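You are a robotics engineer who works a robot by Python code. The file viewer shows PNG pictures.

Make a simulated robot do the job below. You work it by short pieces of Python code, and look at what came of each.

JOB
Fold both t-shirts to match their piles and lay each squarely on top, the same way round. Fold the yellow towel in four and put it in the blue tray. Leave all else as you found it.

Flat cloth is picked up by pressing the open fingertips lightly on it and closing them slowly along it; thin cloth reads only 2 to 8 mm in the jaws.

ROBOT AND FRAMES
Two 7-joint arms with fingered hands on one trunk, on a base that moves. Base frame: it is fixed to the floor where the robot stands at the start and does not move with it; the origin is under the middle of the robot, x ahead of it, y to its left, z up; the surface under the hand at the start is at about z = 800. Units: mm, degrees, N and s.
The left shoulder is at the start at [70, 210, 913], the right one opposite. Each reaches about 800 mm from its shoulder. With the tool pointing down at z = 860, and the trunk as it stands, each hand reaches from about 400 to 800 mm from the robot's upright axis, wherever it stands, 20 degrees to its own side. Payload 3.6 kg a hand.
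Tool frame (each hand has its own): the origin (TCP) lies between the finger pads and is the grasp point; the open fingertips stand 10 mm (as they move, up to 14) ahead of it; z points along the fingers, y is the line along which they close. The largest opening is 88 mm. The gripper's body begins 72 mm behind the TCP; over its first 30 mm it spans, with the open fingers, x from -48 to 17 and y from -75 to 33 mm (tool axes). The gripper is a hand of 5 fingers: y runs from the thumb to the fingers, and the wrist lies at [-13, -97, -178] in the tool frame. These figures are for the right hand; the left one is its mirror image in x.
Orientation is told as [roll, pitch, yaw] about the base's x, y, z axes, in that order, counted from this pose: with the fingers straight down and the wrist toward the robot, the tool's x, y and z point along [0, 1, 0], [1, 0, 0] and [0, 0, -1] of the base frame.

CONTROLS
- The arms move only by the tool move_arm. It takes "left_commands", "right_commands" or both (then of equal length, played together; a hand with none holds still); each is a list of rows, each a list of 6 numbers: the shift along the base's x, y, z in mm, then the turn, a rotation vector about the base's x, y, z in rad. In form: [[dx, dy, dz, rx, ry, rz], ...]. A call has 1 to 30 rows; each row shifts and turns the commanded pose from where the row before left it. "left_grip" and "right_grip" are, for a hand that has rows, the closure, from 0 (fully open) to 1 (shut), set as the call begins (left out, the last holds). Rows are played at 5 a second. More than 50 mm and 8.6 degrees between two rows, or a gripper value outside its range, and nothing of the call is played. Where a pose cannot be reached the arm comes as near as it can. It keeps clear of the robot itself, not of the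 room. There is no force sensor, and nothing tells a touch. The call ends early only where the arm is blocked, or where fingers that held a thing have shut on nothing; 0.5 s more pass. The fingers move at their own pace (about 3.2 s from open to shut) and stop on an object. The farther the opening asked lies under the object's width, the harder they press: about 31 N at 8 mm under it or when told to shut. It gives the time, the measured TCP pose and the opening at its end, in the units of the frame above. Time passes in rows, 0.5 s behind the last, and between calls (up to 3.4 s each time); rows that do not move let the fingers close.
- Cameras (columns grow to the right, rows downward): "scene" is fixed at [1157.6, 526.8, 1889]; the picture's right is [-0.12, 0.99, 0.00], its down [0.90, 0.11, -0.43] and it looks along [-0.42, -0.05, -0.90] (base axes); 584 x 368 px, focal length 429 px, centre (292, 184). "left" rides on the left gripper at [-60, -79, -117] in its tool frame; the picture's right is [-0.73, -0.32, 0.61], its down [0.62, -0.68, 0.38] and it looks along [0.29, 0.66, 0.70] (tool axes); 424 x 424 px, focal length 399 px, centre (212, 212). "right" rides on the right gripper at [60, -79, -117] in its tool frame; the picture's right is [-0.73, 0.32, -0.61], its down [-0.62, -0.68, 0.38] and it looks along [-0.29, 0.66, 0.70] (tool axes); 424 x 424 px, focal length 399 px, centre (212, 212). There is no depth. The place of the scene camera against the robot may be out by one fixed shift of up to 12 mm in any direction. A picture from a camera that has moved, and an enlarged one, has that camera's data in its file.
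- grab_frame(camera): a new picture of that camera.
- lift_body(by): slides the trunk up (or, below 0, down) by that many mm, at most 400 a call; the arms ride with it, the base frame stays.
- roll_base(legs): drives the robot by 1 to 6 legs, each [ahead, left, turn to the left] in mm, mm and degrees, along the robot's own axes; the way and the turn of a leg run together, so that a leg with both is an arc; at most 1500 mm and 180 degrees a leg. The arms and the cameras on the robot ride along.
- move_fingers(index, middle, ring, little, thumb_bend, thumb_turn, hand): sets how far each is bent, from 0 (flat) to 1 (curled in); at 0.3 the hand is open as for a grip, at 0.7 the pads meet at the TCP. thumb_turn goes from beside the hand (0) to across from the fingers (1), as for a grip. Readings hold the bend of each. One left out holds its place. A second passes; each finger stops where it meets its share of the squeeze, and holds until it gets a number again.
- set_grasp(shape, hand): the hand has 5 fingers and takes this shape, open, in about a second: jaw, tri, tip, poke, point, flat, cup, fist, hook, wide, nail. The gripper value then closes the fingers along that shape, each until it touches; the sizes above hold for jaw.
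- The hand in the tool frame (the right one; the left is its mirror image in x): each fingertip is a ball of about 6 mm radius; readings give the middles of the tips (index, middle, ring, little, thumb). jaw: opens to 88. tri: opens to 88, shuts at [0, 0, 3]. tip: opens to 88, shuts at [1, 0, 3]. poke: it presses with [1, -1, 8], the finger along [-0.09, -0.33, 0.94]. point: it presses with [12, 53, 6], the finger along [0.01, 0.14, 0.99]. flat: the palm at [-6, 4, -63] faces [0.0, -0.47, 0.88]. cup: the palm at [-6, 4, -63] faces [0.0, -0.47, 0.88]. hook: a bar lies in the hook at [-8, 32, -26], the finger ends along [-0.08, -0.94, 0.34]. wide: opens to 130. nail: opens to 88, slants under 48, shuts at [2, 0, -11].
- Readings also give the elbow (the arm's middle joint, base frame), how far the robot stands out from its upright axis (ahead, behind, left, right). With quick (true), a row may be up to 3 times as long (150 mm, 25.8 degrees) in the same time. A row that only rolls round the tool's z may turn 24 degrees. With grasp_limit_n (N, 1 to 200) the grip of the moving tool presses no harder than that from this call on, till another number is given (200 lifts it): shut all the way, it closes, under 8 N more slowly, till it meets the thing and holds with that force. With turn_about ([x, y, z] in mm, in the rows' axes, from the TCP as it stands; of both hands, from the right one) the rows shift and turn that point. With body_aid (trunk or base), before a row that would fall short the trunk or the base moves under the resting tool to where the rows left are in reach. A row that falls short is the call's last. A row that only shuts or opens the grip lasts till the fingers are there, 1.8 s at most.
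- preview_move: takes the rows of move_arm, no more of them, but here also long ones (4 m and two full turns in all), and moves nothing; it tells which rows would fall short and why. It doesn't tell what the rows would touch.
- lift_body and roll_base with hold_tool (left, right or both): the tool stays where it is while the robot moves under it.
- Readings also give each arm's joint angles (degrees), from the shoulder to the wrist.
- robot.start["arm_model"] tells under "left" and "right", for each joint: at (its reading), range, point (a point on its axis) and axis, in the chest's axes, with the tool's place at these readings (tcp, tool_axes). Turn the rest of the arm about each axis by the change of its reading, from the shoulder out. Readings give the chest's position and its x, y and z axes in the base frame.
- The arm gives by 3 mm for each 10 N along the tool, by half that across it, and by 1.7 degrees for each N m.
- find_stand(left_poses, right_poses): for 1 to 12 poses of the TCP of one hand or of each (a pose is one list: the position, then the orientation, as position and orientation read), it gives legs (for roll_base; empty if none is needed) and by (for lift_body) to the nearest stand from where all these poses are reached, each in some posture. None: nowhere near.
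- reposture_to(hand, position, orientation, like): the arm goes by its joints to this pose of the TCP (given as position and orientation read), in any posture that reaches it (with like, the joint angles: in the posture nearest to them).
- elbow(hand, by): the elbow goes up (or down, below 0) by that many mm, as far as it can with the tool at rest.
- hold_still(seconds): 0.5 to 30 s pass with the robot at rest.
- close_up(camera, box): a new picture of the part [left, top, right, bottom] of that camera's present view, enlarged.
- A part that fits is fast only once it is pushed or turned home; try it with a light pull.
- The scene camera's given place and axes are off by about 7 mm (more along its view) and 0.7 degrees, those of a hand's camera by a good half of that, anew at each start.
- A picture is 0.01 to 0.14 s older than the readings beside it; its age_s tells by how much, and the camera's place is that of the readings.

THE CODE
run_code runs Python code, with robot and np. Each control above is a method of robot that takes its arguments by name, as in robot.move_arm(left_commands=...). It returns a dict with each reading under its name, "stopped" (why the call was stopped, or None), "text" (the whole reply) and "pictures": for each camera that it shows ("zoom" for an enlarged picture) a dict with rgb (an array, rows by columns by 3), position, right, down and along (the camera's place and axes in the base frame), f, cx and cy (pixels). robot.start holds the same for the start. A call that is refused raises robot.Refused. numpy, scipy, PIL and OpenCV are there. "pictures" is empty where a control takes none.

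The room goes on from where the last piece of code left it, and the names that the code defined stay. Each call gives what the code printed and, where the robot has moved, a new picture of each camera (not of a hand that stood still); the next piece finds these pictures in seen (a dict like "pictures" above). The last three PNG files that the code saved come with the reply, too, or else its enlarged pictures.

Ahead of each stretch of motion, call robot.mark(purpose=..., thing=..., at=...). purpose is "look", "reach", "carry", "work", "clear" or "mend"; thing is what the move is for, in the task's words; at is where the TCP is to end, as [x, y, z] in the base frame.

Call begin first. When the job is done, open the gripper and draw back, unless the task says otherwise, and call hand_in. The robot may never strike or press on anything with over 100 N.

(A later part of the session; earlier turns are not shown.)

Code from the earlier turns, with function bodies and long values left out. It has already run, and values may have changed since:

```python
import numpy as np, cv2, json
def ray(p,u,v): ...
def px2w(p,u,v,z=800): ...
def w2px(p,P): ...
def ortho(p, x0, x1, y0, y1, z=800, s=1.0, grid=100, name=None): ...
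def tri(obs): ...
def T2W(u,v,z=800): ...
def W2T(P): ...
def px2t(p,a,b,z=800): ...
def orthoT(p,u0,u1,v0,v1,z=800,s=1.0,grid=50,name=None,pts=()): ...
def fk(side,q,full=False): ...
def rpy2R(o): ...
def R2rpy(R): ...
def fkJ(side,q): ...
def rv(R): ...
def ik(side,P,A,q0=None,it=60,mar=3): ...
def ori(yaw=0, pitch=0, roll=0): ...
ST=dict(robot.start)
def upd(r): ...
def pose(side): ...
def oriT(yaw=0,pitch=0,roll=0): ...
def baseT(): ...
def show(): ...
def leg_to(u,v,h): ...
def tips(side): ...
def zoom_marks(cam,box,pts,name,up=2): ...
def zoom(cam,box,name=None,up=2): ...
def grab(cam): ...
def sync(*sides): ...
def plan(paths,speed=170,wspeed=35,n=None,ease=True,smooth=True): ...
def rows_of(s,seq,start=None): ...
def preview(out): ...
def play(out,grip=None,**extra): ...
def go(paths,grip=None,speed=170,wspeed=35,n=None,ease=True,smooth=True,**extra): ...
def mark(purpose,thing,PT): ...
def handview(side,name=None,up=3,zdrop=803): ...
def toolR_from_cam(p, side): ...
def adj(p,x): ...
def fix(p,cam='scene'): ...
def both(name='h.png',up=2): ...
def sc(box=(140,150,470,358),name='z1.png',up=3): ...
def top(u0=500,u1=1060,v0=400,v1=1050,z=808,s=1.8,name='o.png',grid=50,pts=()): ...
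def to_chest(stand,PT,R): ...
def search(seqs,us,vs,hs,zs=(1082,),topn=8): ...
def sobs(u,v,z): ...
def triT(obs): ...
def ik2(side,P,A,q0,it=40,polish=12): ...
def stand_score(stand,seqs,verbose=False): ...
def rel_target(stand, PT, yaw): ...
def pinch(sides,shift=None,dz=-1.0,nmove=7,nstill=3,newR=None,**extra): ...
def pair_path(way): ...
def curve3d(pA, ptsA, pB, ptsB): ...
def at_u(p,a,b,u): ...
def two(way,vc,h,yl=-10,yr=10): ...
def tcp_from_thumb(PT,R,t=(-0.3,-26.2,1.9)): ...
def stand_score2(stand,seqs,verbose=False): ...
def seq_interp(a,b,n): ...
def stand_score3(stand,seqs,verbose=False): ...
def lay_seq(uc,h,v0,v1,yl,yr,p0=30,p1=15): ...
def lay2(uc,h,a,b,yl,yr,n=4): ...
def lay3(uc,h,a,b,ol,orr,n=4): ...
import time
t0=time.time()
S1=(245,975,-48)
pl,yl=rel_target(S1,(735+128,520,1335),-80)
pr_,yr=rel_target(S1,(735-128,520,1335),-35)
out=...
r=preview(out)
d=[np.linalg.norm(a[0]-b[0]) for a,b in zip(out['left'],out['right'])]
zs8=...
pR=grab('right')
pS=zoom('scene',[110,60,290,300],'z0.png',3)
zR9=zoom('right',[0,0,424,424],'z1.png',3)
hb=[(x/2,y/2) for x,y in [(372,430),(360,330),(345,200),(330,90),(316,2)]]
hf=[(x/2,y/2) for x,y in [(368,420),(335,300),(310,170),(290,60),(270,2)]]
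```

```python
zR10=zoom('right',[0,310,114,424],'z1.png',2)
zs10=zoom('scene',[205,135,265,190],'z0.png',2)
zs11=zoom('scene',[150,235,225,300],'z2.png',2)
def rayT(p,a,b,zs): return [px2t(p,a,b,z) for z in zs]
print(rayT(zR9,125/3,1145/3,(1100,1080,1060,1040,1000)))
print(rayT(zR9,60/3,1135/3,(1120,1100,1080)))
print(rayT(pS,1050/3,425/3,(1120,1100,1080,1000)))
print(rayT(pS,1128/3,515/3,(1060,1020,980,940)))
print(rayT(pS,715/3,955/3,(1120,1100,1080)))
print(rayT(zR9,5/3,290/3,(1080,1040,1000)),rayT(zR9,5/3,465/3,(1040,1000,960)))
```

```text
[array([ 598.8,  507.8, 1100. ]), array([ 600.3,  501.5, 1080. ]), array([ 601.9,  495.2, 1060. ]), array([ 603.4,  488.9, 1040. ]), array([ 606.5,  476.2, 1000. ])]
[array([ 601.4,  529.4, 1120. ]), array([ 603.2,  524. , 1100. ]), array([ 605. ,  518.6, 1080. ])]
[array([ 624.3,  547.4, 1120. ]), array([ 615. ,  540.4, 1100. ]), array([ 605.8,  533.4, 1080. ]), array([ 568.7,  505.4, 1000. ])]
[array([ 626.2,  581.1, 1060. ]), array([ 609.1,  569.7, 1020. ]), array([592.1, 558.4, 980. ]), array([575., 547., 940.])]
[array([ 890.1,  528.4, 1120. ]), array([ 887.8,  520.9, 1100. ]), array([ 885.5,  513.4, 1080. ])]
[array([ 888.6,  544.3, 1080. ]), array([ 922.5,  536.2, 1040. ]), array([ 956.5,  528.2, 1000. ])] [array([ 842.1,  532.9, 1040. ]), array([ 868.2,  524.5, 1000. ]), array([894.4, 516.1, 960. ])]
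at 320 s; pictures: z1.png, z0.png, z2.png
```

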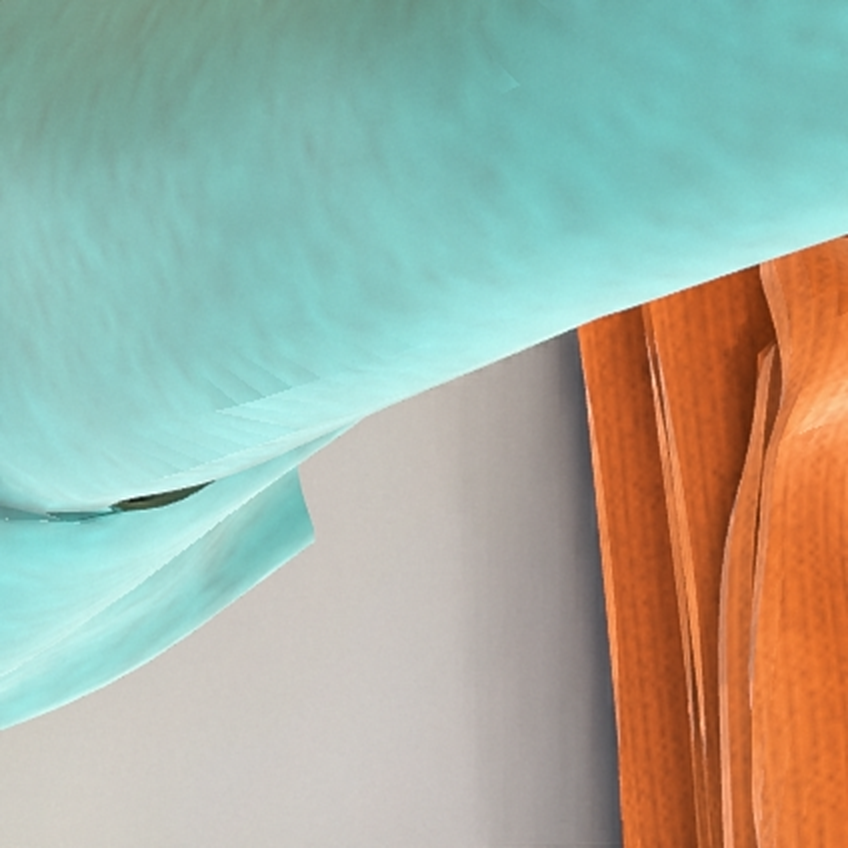

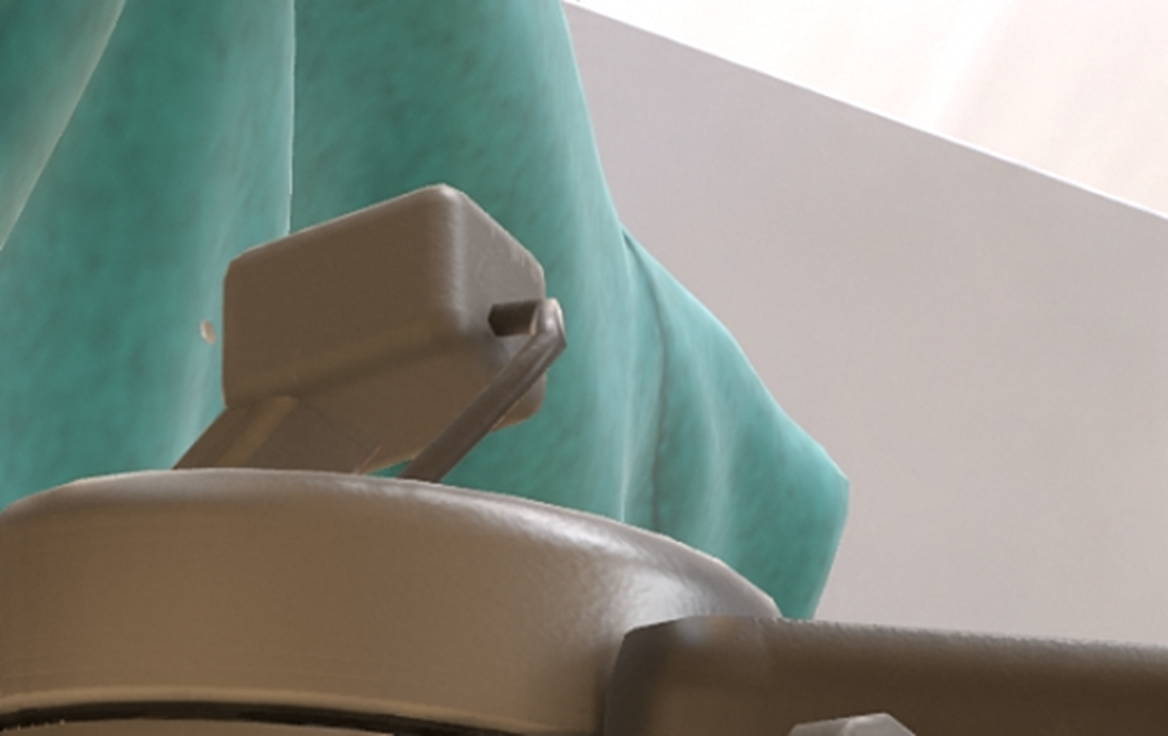

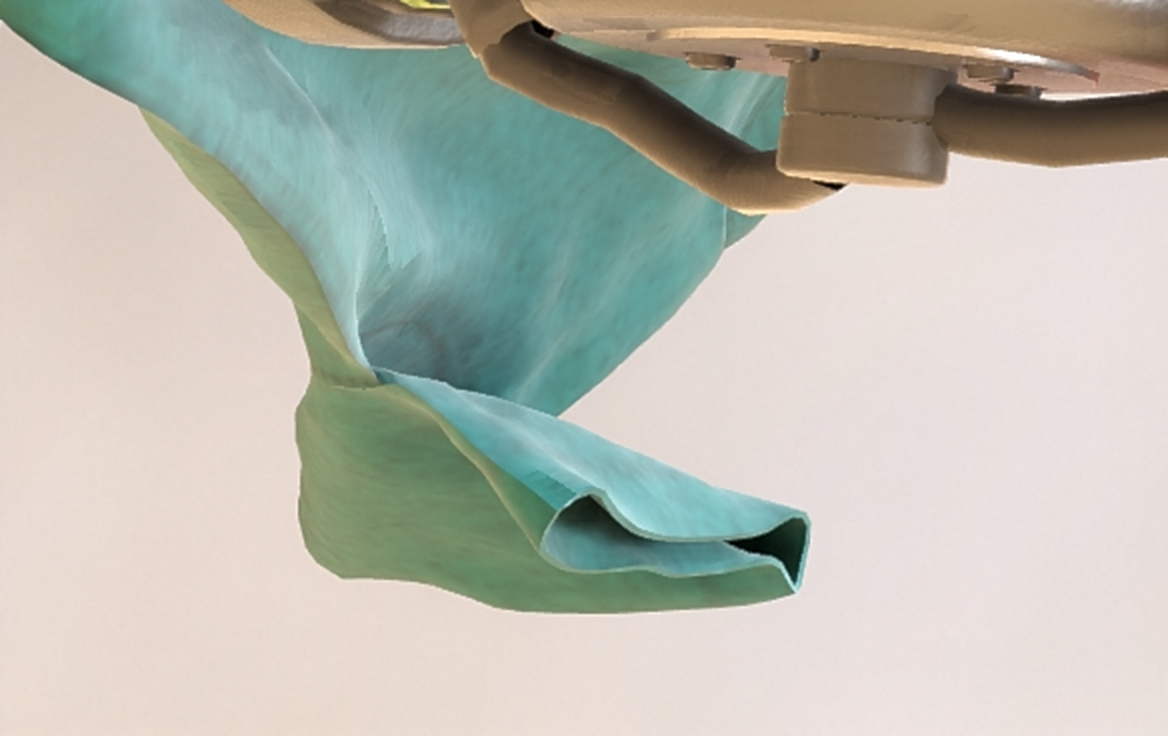

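```python
mark('work','green t-shirt',(675,900,822))
upd(robot.lift_body(by=-100)); sync()
def pairL(way,h=128):
    return {'left':[((u+h,v,z),oriT(yl,pl)) for u,v,z,yl,pl,yr,pr in way],'right':[((u-h,v,z),oriT(yr,pr)) for u,v,z,yl,pl,yr,pr in way]}
out=plan(pairL([(755,590,1168,-80,22,-35,2),(722,630,1135,-80,20,-35,0),(678,660,1112,-80,18,-35,0)]),speed=90); print(len(out['left'])); r=preview(out)
if 'every row is in reach' in r['text']:
    play(out); show()
    both('h.png')
    zs8=zoom('scene',[150,110,380,330],'z0.png',3)
```

```text
14
every row is in reach
left fingertips at the last pose, as now bent (base frame): [[947.0, 417.0, 1108.0], [962.0, 419.0, 1108.0], [976.0, 420.0, 1111.0], [989.0, 420.0, 1121.0], [954.0, 424.0, 1108.0]]
right fingertips at the last pose, as now bent (base frame): [[718.0, 486.0, 1107.0], [698.0, 484.0, 1109.0], [689.0, 475.0, 1111.0], [679.0, 466.0, 1122.0], [709.0, 489.0, 1110.0]]
err {'left': array([ 0.2,  0.2, -0.8]), 'right': array([ 0.6, -0.2, -0.1])} open [0.0, 0.0]
left T [ 806.2  660.2 1111.2] rpyT [ -0.2 -18.3 -79.8] open 0.0 q [105, 56, -119, 100, 74, -19, 26]
right T [ 550.6  659.8 1111.9] rpyT [  0.    0.  -34.9] open 0.0 q [124, 14, -124, 124, 63, -57, 108]
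base [244.3 972.9 -47.5] chest z 1299.3 t 327.0
at 327 s; pictures: scene, right, left, h.png, z0.png
```

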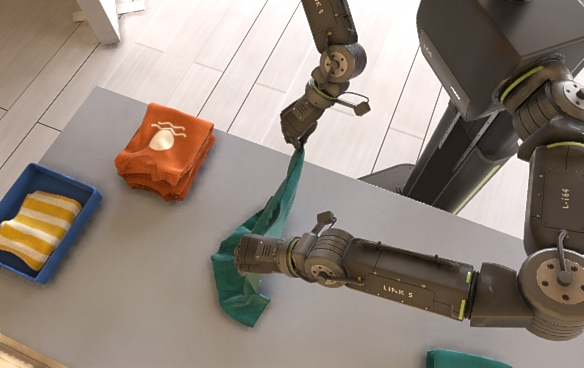

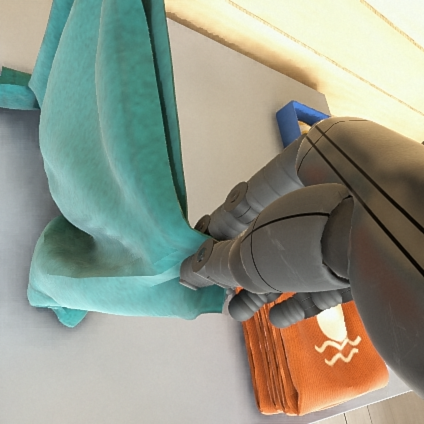

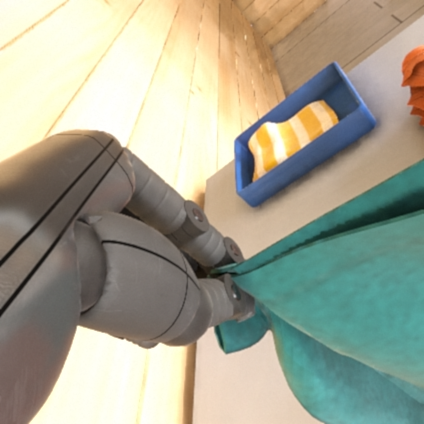

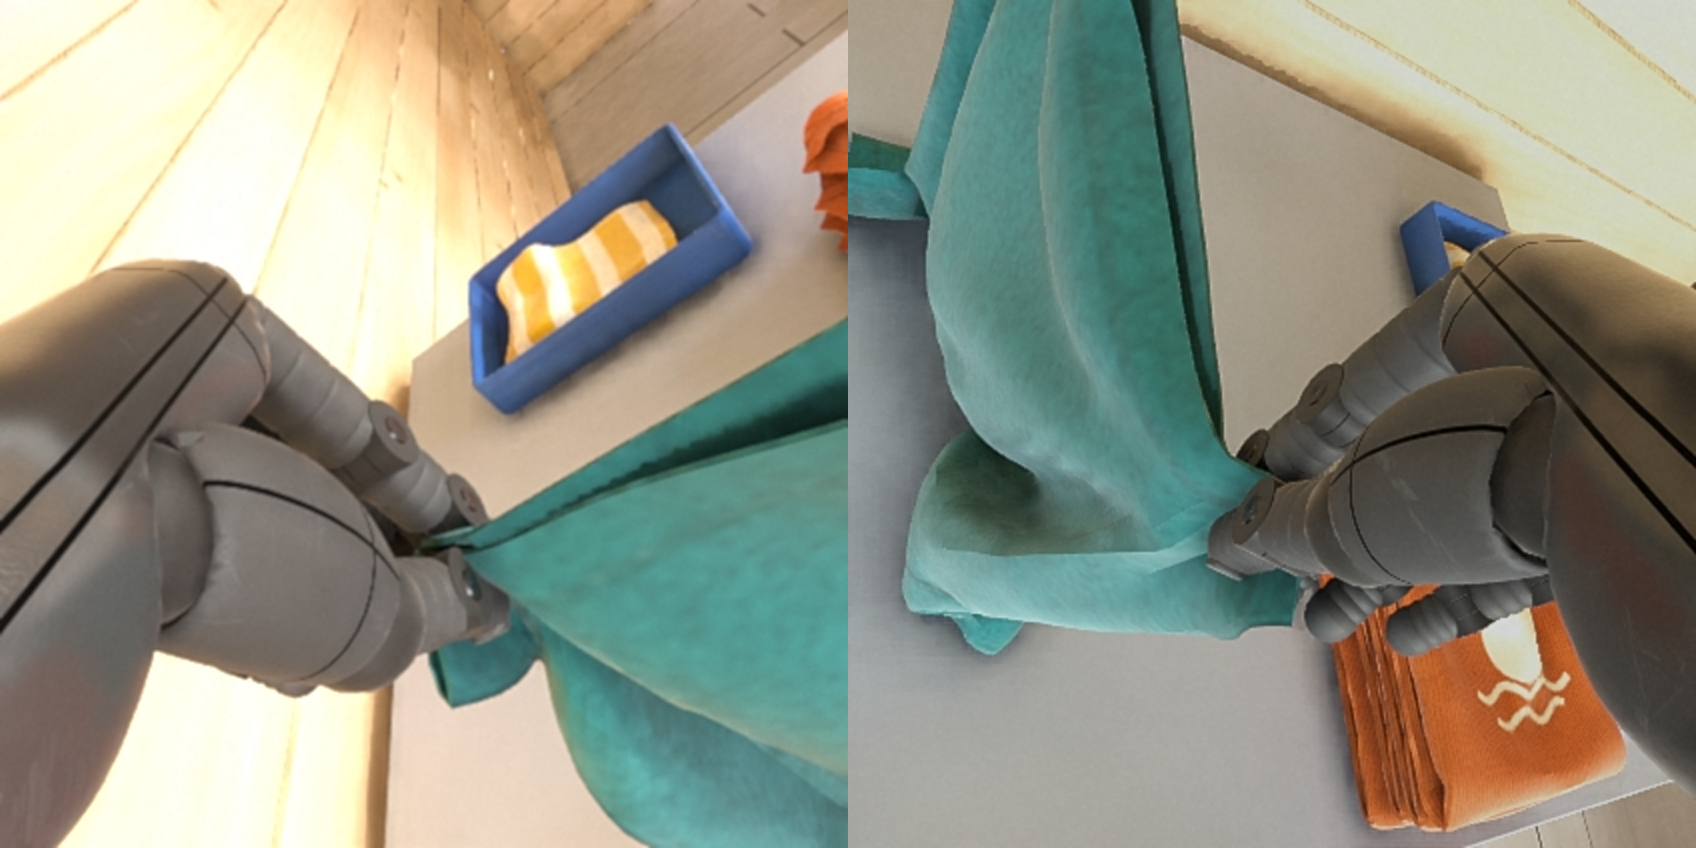

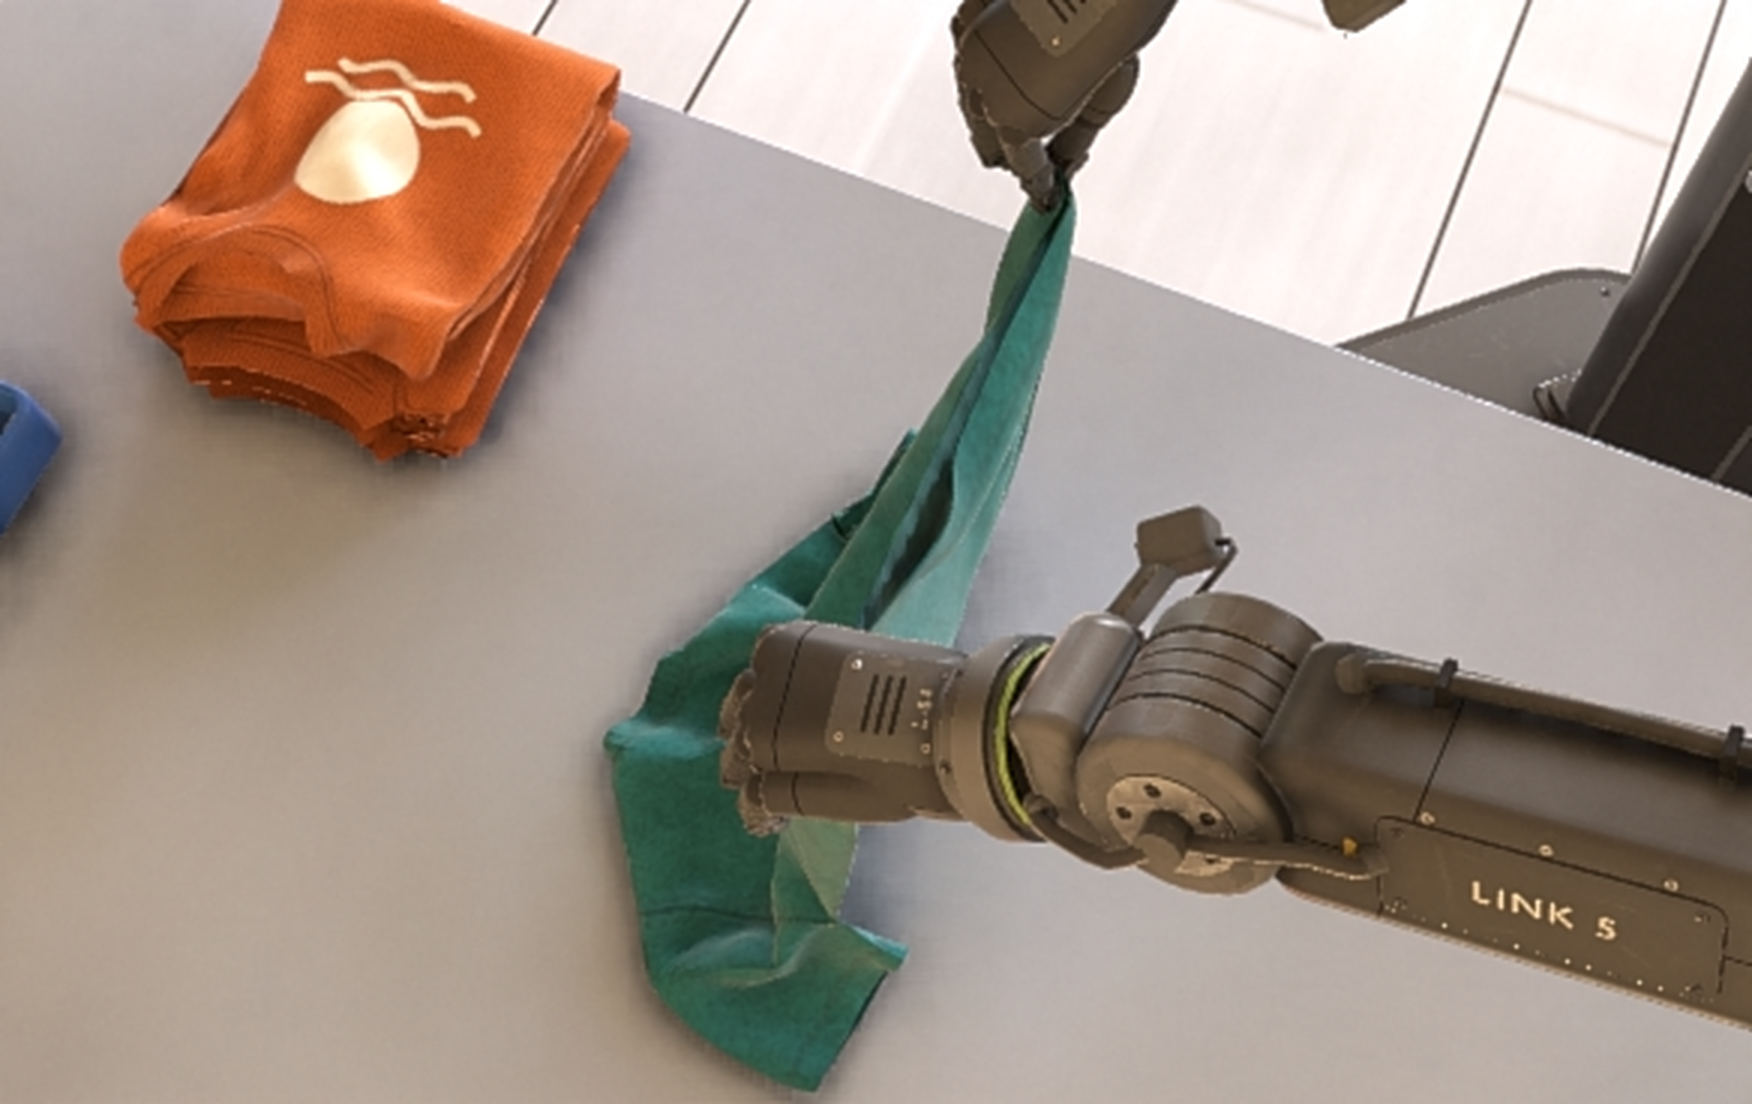

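```python
im=top(450,1050,420,950,z=808,s=1.8,name='o.png')
zR10=zoom('right',[0,200,180,380],'z1.png',2)
```

```text
at 327 s; pictures: o.png, z1.png
```

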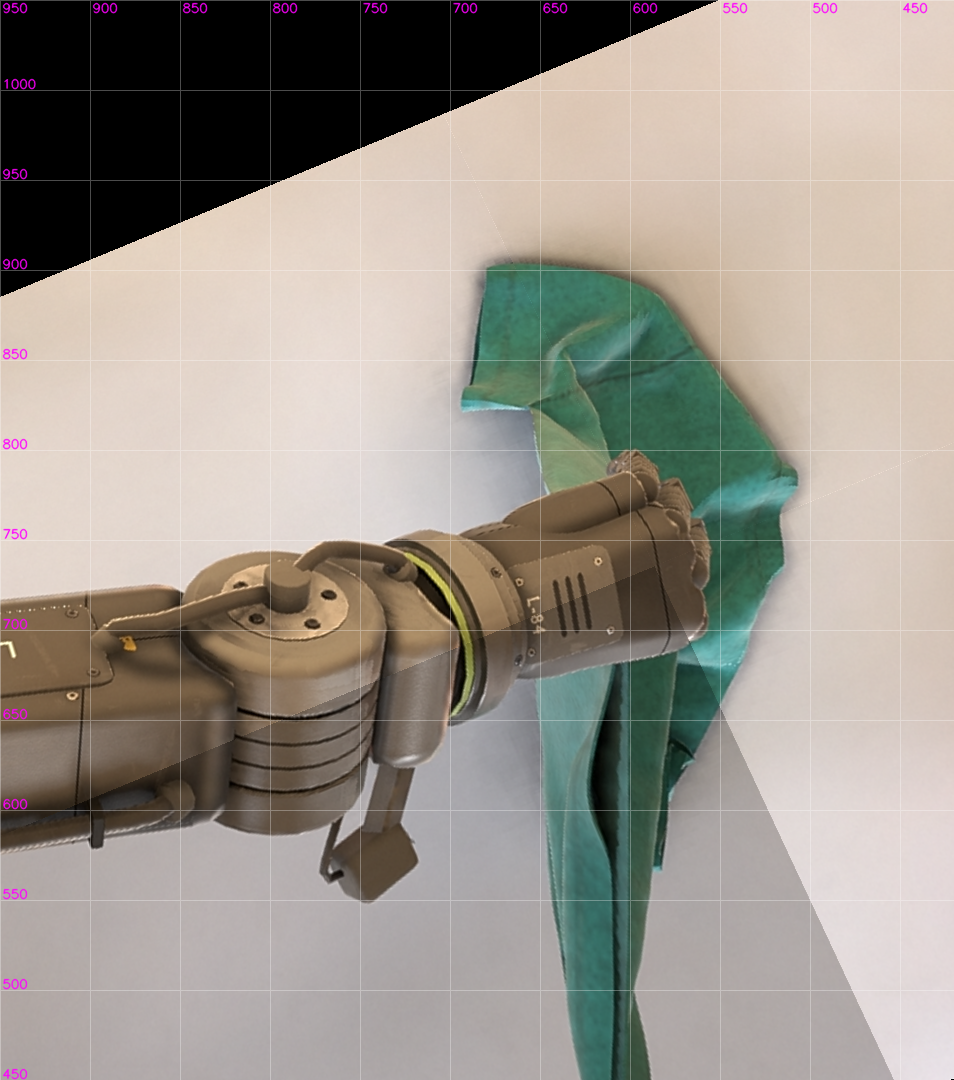

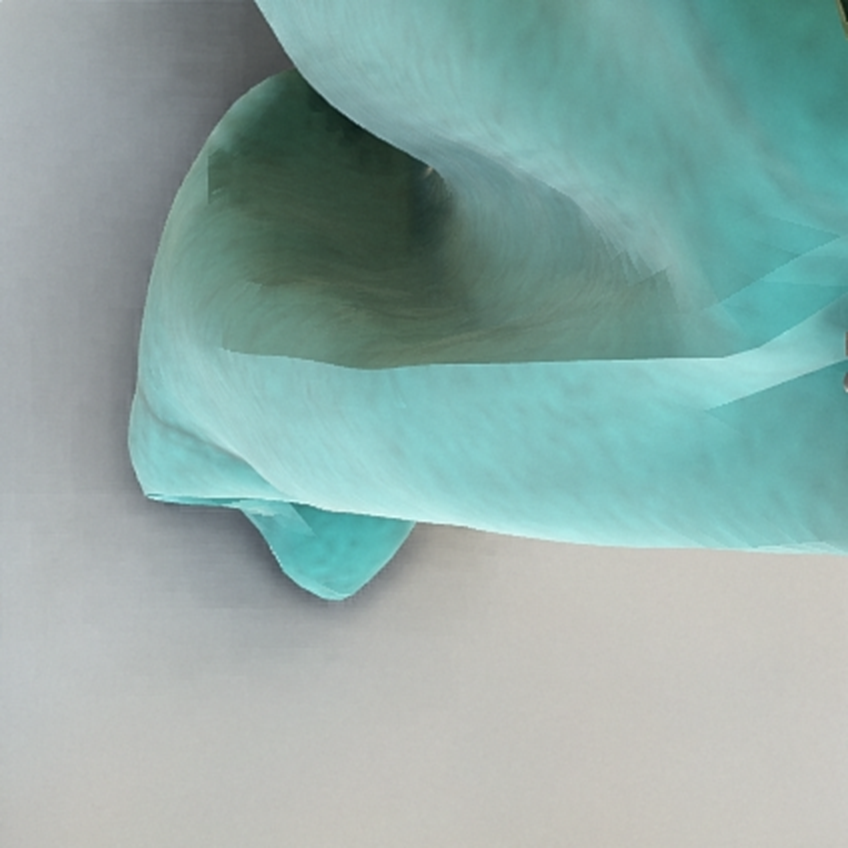

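```python
out=plan(pairL([(725,700,1085,-80,19,-35,0),(745,745,1035,-80,20,-35,0),(742,785,995,-80,20,-35,0)]),speed=90); print(len(out['left'])); r=preview(out)
if 'every row is in reach' in r['text']:
    play(out); show()
    both('h.png')
    im=top(450,1050,420,950,z=808,s=1.8,name='o.png')
```

```text
13
every row is in reach
left fingertips at the last pose, as now bent (base frame): [[1042.0, 520.0, 992.0], [1057.0, 522.0, 991.0], [1071.0, 524.0, 994.0], [1084.0, 524.0, 1004.0], [1049.0, 527.0, 991.0]]
right fingertips at the last pose, as now bent (base frame): [[813.0, 589.0, 990.0], [793.0, 587.0, 992.0], [784.0, 578.0, 994.0], [774.0, 569.0, 1005.0], [804.0, 592.0, 993.0]]
err {'left': array([-0.6,  0.1, -1.4]), 'right': array([ 0.4, -0.2, -0.1])} open [0.0, 0.0]
left T [869.4 785.1 993.6] rpyT [ -0.2 -19.9 -79.9] open 0.0 q [71, 72, -97, 92, 129, -12, -51]
right T [614.4 784.8 994.9] rpyT [  0.    0.  -34.9] open 0.0 q [87, -5, -111, 105, 44, -81, 109]
base [244.3 972.9 -47.5] chest z 1297.9 t 330.5
at 331 s; pictures: scene, right, left, h.png, o.png
```

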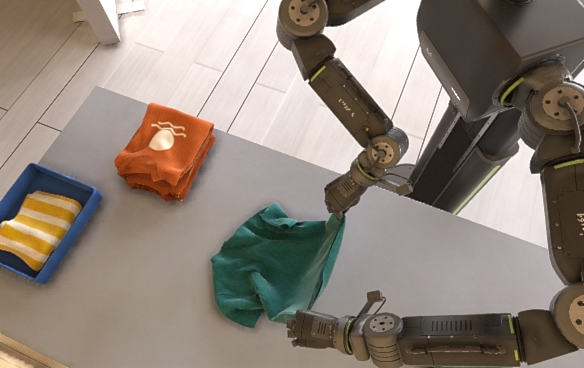

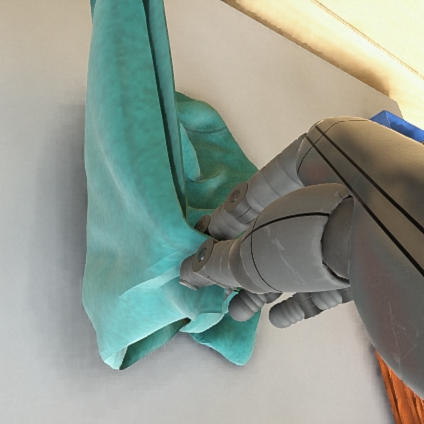

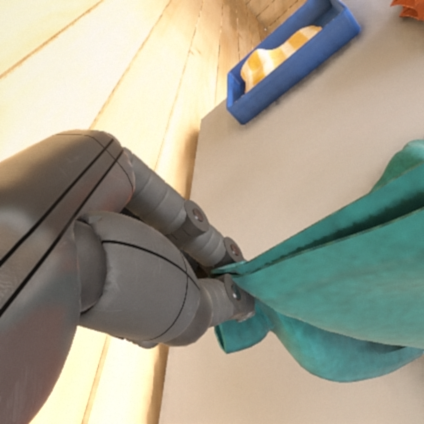

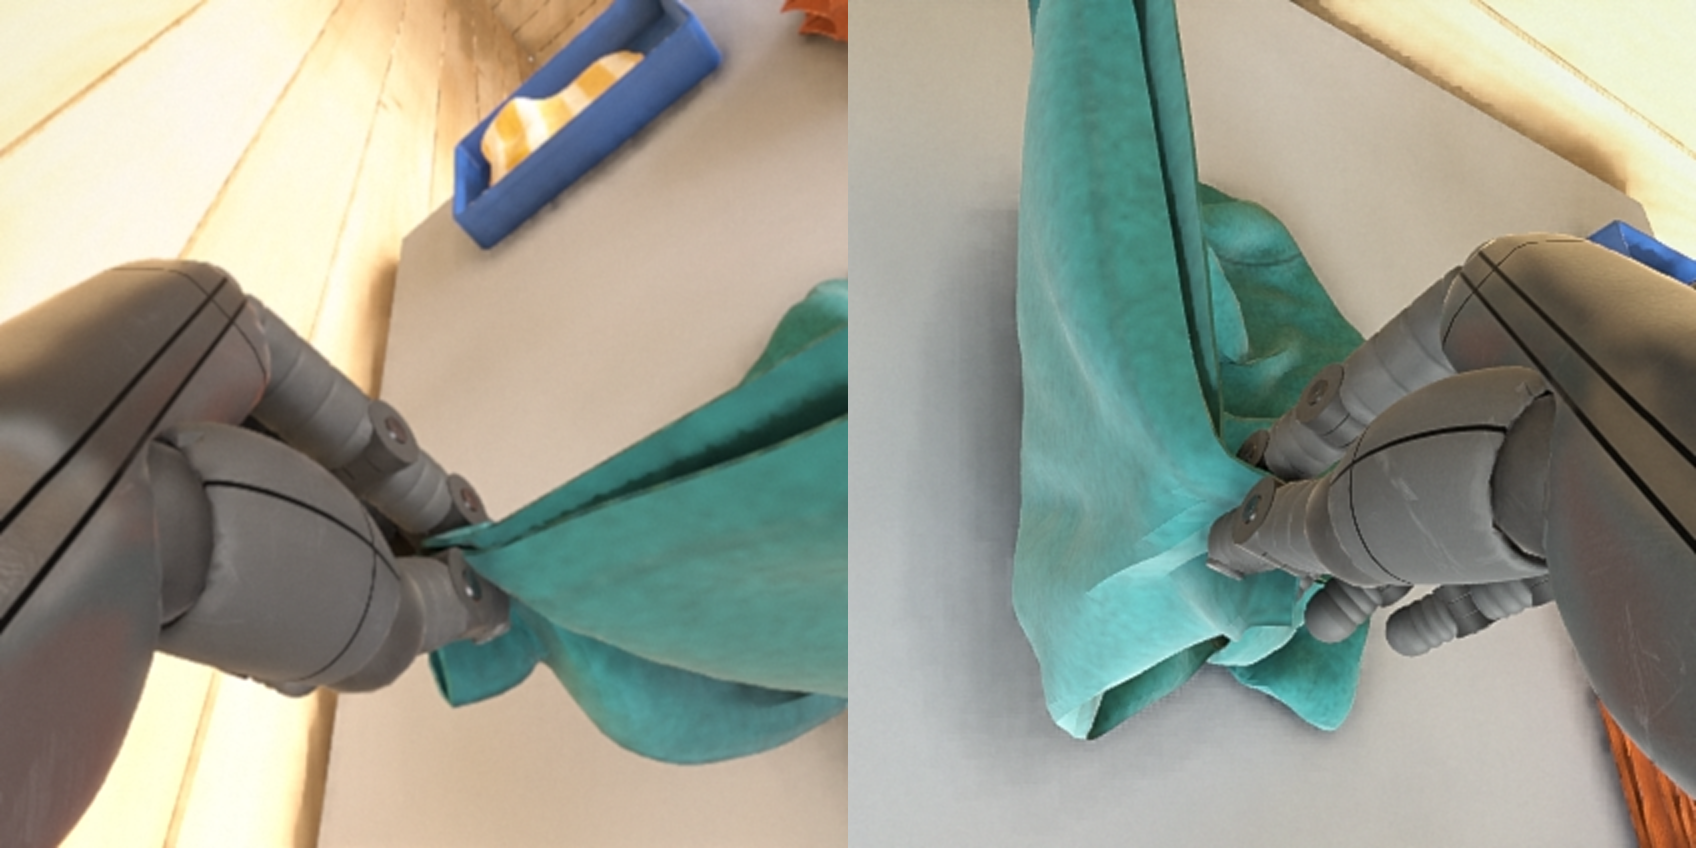

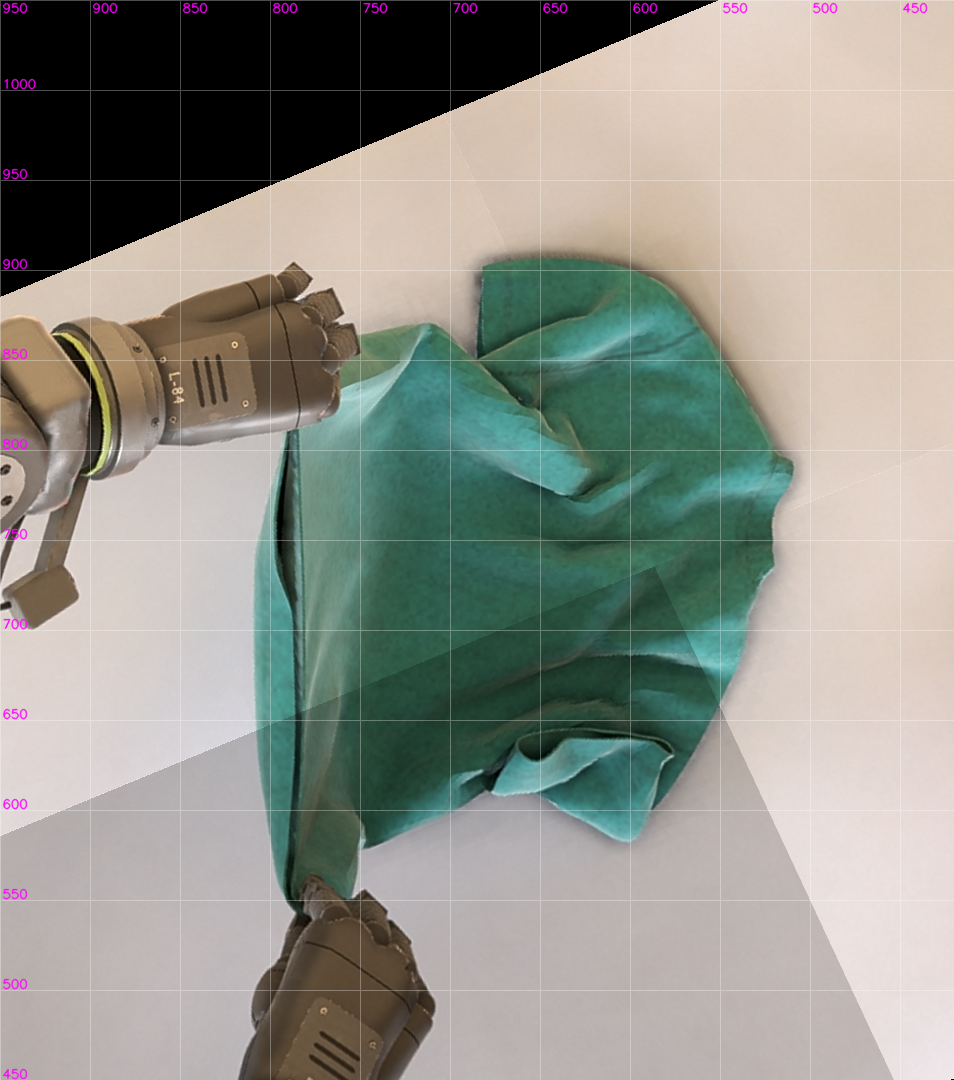

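```python
print(ST['stands out'])
S2=(232,1205,-48)
sq={'left':[((870,785,995),oriT(-80,20)),((868,880,905),oriT(-82,24)),((866,965,826),oriT(-84,28))],'right':[((614,785,995),oriT(-35,0)),((612,880,905),oriT(-38,5)),((610,965,826),oriT(-42,10))]}
print(stand_score2(S2+(1298,),sq,True))
pS=grab('scene')
print([px2t(pS,a,b,60) for a,b in [(358,178),(396,165),(412,166)]])
```

```text
[590.0, 270.0, 560.0, 270.0]
left [870 785 995] [ 65.  28. -70.  44. 101. -28. -39.] 24
left [868 880 905] [ 42.  35. -47.  53. 108. -28. -64.] 33
left [866 965 826] [ 27.  30. -21.  42. 116. -42. -97.] 22
right [614 785 995] [  89.   18. -112.   91.   49.  -55.   80.] 26
right [612 880 905] [  73.    9. -113.   92.   25.  -67.  100.] 14
right [610 965 826] [ 43.   0. -98.  80.  -5. -75.  94.] 6
5.616728420453626
[array([ 42.2, 762.1,  60. ]), array([-93. , 908.4,  60. ]), array([-117. ,  980.8,   60. ])]
at 331 s; pictures: none, as the robot has not moved
```

```python
print(stand_score2(S2+(1140,),sq,True))
upd(robot.roll_base(legs=[leg_to(*S2)],hold_tool='both')); 
upd(robot.lift_body(by=-160,hold_tool='both')); sync(); show()
out=plan({'left':[((868,895,905),oriT(-82,24)),((866,965,832),oriT(-84,28))],'right':[((612,895,905),oriT(-40,6)),((610,965,832),oriT(-48,14))]},speed=90); r=preview(out)
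```

```text
left [870 785 995] [ 87.  36. -86.  58. 101. -35. -17.] 38
left [868 880 905] [ 64.  53. -70.  77.  99. -27. -27.] 54
left [866 965 826] [ 29.  54. -35.  80. 109. -31. -56.] 50
right [614 785 995] [ 113.   19. -114.   96.   74.  -56.   73.] 25
right [612 880 905] [ 107.    7. -119.  107.   52.  -63.  106.] 18
right [610 965 826] [  95.   -9. -124.  104.   41.  -77.  126.] 4
3.545943804530239
left T [874.7 780.5 994.7] rpyT [ -0. -20. -80.] open 0.0 q [98, 36, -108, 60, 121, -26, -22]
right T [620.2 779.4 995.3] rpyT [ -0.    0.1 -34.7] open 0.0 q [107, 22, -106, 97, 70, -63, 70]
base [ 236.3 1199.6  -47.7] chest z 1140.0 t 338.9
every row is in reach
left fingertips at the last pose, as now bent (base frame): [[1087.0, 695.0, 829.0], [1101.0, 696.0, 828.0], [1116.0, 697.0, 831.0], [1129.0, 698.0, 840.0], [1094.0, 702.0, 828.0]]
right fingertips at the last pose, as now bent (base frame): [[857.0, 761.0, 829.0], [837.0, 764.0, 828.0], [826.0, 758.0, 830.0], [813.0, 753.0, 841.0], [849.0, 767.0, 830.0]]
at 339 s; pictures: scene, right, left
```

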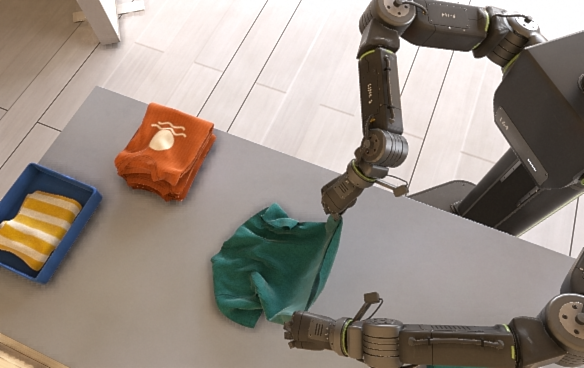

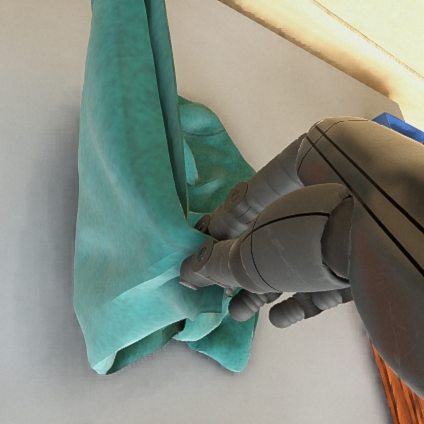

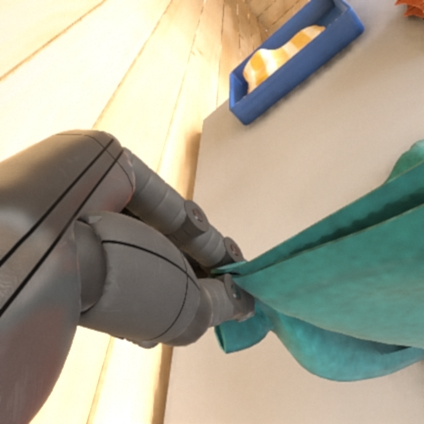

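```python
out=plan({'left':[((871,885,905),oriT(-82,22)),((870,945,840),oriT(-84,25)),((870,962,820),oriT(-84,25))],'right':[((616,885,905),oriT(-40,6)),((614,945,840),oriT(-48,14)),((613,962,820),oriT(-50,16))]},speed=95); r=preview(out)
if 'every row is in reach' in r['text']:
    play(out); show()
    both('h.png')
    im=top(450,1050,450,1050,z=808,s=1.8,name='o.png')
```

```text
every row is in reach
left fingertips at the last pose, as now bent (base frame): [[1090.0, 691.0, 817.0], [1105.0, 692.0, 816.0], [1119.0, 693.0, 819.0], [1132.0, 693.0, 829.0], [1097.0, 698.0, 816.0]]
right fingertips at the last pose, as now bent (base frame): [[859.0, 757.0, 817.0], [839.0, 760.0, 816.0], [827.0, 754.0, 818.0], [815.0, 751.0, 829.0], [851.0, 763.0, 818.0]]
err {'left': array([-0.1,  1. , -0.6]), 'right': array([-0.2, -0.3, -0.1])} open [0.0, 0.0]
left T [869.9 963.  819.4] rpyT [  0.1 -25.2 -83.9] open 0.0 q [54, 63, -76, 81, 138, -18, -69]
right T [612.8 961.7 819.9] rpyT [ -0.  -15.9 -50. ] open 0.0 q [101, -19, -131, 102, 47, -81, 142]
base [ 236.3 1199.6  -47.7] chest z 1137.0 t 343.0
at 343 s; pictures: scene, right, left, h.png, o.png
```

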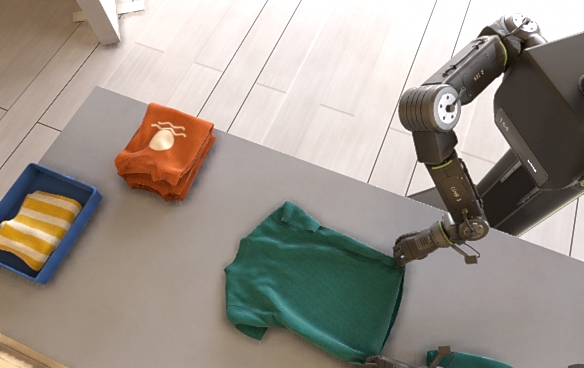

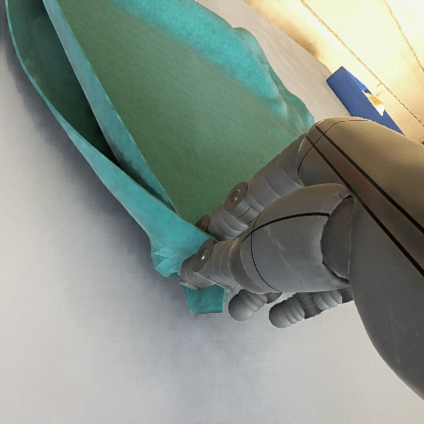

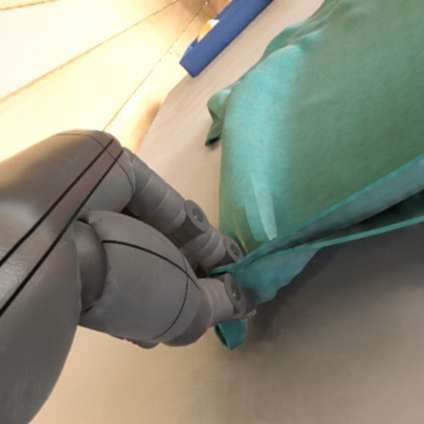

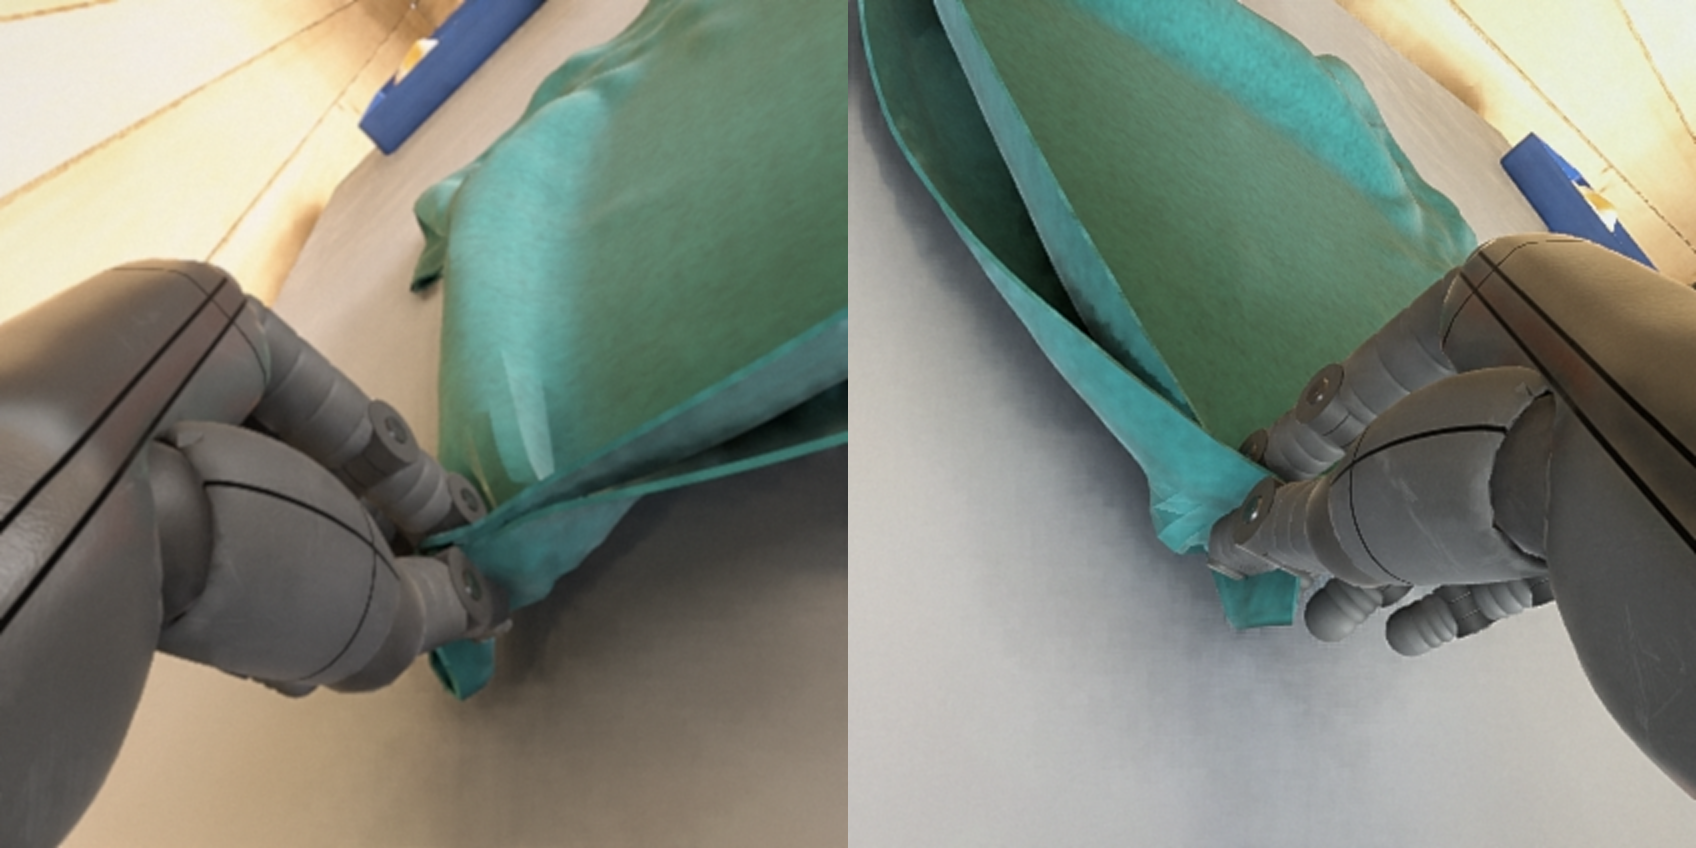

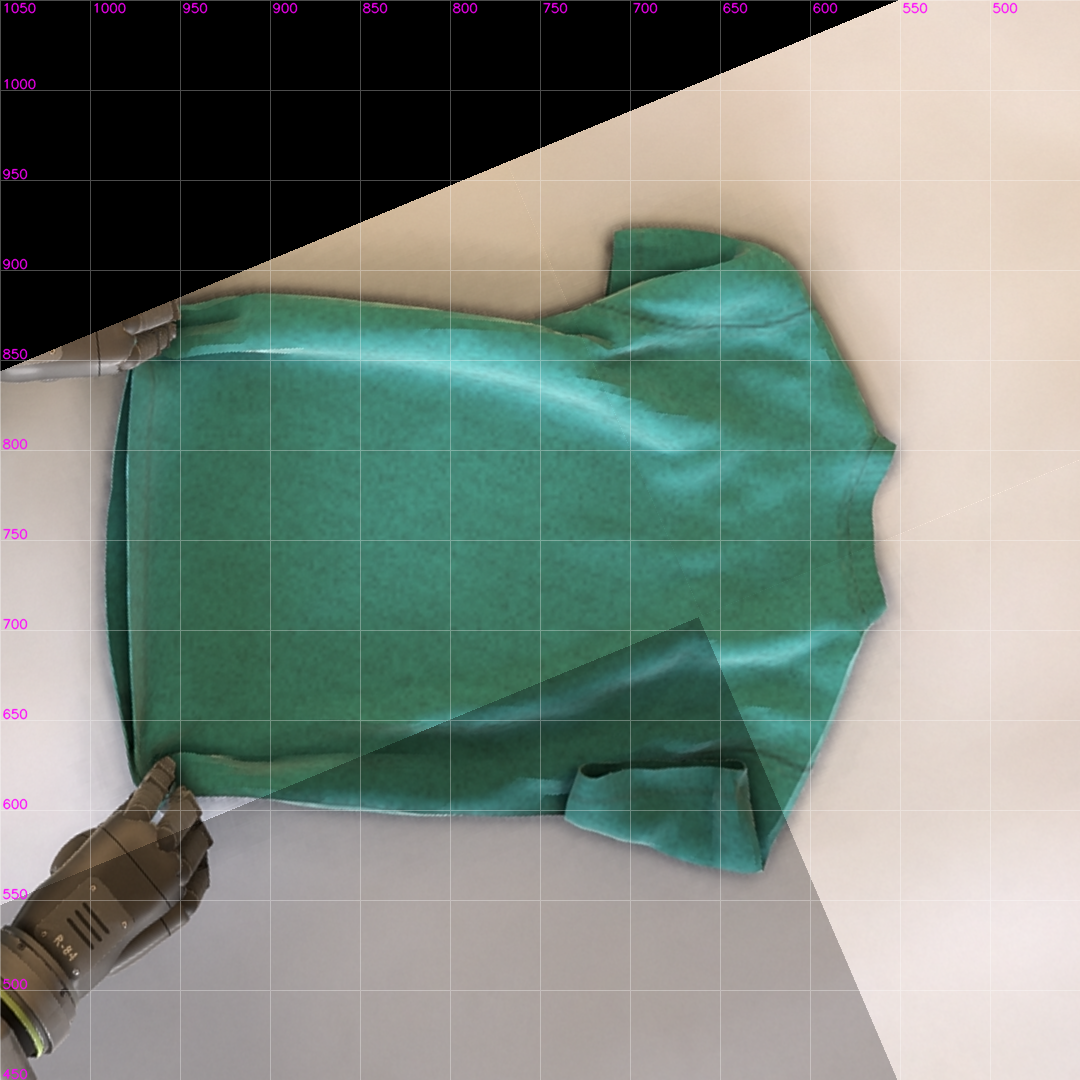

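```python
mark('clear','green t-shirt',(740,990,930))
o1=plan({'left':[((872,990,821),oriT(-84,10))],'right':[((596,982,821),oriT(-42,4))]},n=8,ease=False)
r=preview(o1)
if 'every row is in reach' in r['text']:
    play(o1,grip={'left':0.55,'right':0.55})
    o2=plan({'left':[((874,1012,824),oriT(-82,6)),((860,1020,930),oriT(-60,5))],'right':[((584,1000,824),oriT(-36,0)),((570,975,930),oriT(-25,0))]},speed=120)
    r=preview(o2)
    if 'every row is in reach' in r['text']: play(o2)
    show()
    both('h.png')
    im=top(450,1050,450,1050,z=806,s=1.8,name='o.png')
```

```text
every row is in reach
left fingertips at the last pose, as now bent (base frame): [[1100.0, 719.0, 817.0], [1114.0, 719.0, 816.0], [1129.0, 720.0, 820.0], [1141.0, 717.0, 830.0], [1106.0, 725.0, 818.0]]
right fingertips at the last pose, as now bent (base frame): [[848.0, 783.0, 816.0], [828.0, 783.0, 817.0], [818.0, 776.0, 819.0], [807.0, 769.0, 830.0], [840.0, 787.0, 818.0]]
err {'left': array([-0. ,  0.6, -1.3]), 'right': array([ 0.5,  0.4, -0.4])} open [39.6, 39.6]
every row is in reach
left fingertips at the last pose, as now bent (base frame): [[1104.0, 727.0, 929.0], [1117.0, 730.0, 929.0], [1131.0, 734.0, 932.0], [1144.0, 736.0, 942.0], [1095.0, 779.0, 925.0]]
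right fingertips at the last pose, as now bent (base frame): [[833.0, 775.0, 925.0], [824.0, 763.0, 926.0], [815.0, 753.0, 929.0], [808.0, 743.0, 939.0], [790.0, 805.0, 927.0]]
err {'left': array([-0.2,  0.5, -0.9]), 'right': array([-0.2,  0.8, -1.1])} open [39.6, 39.6]
left T [ 859.8 1020.5  929.1] rpyT [ -0.2  -5.2 -60.1] open 39.6 q [103, 74, -112, 106, 72, -41, 29]
right T [569.8 975.8 928.9] rpyT [  0.3   0.  -25.1] open 39.6 q [107, 7, -109, 121, 57, -70, 103]
base [ 236.3 1199.6  -47.7] chest z 1137.1 t 347.3
at 347 s; pictures: scene, right, left, h.png, o.png
```

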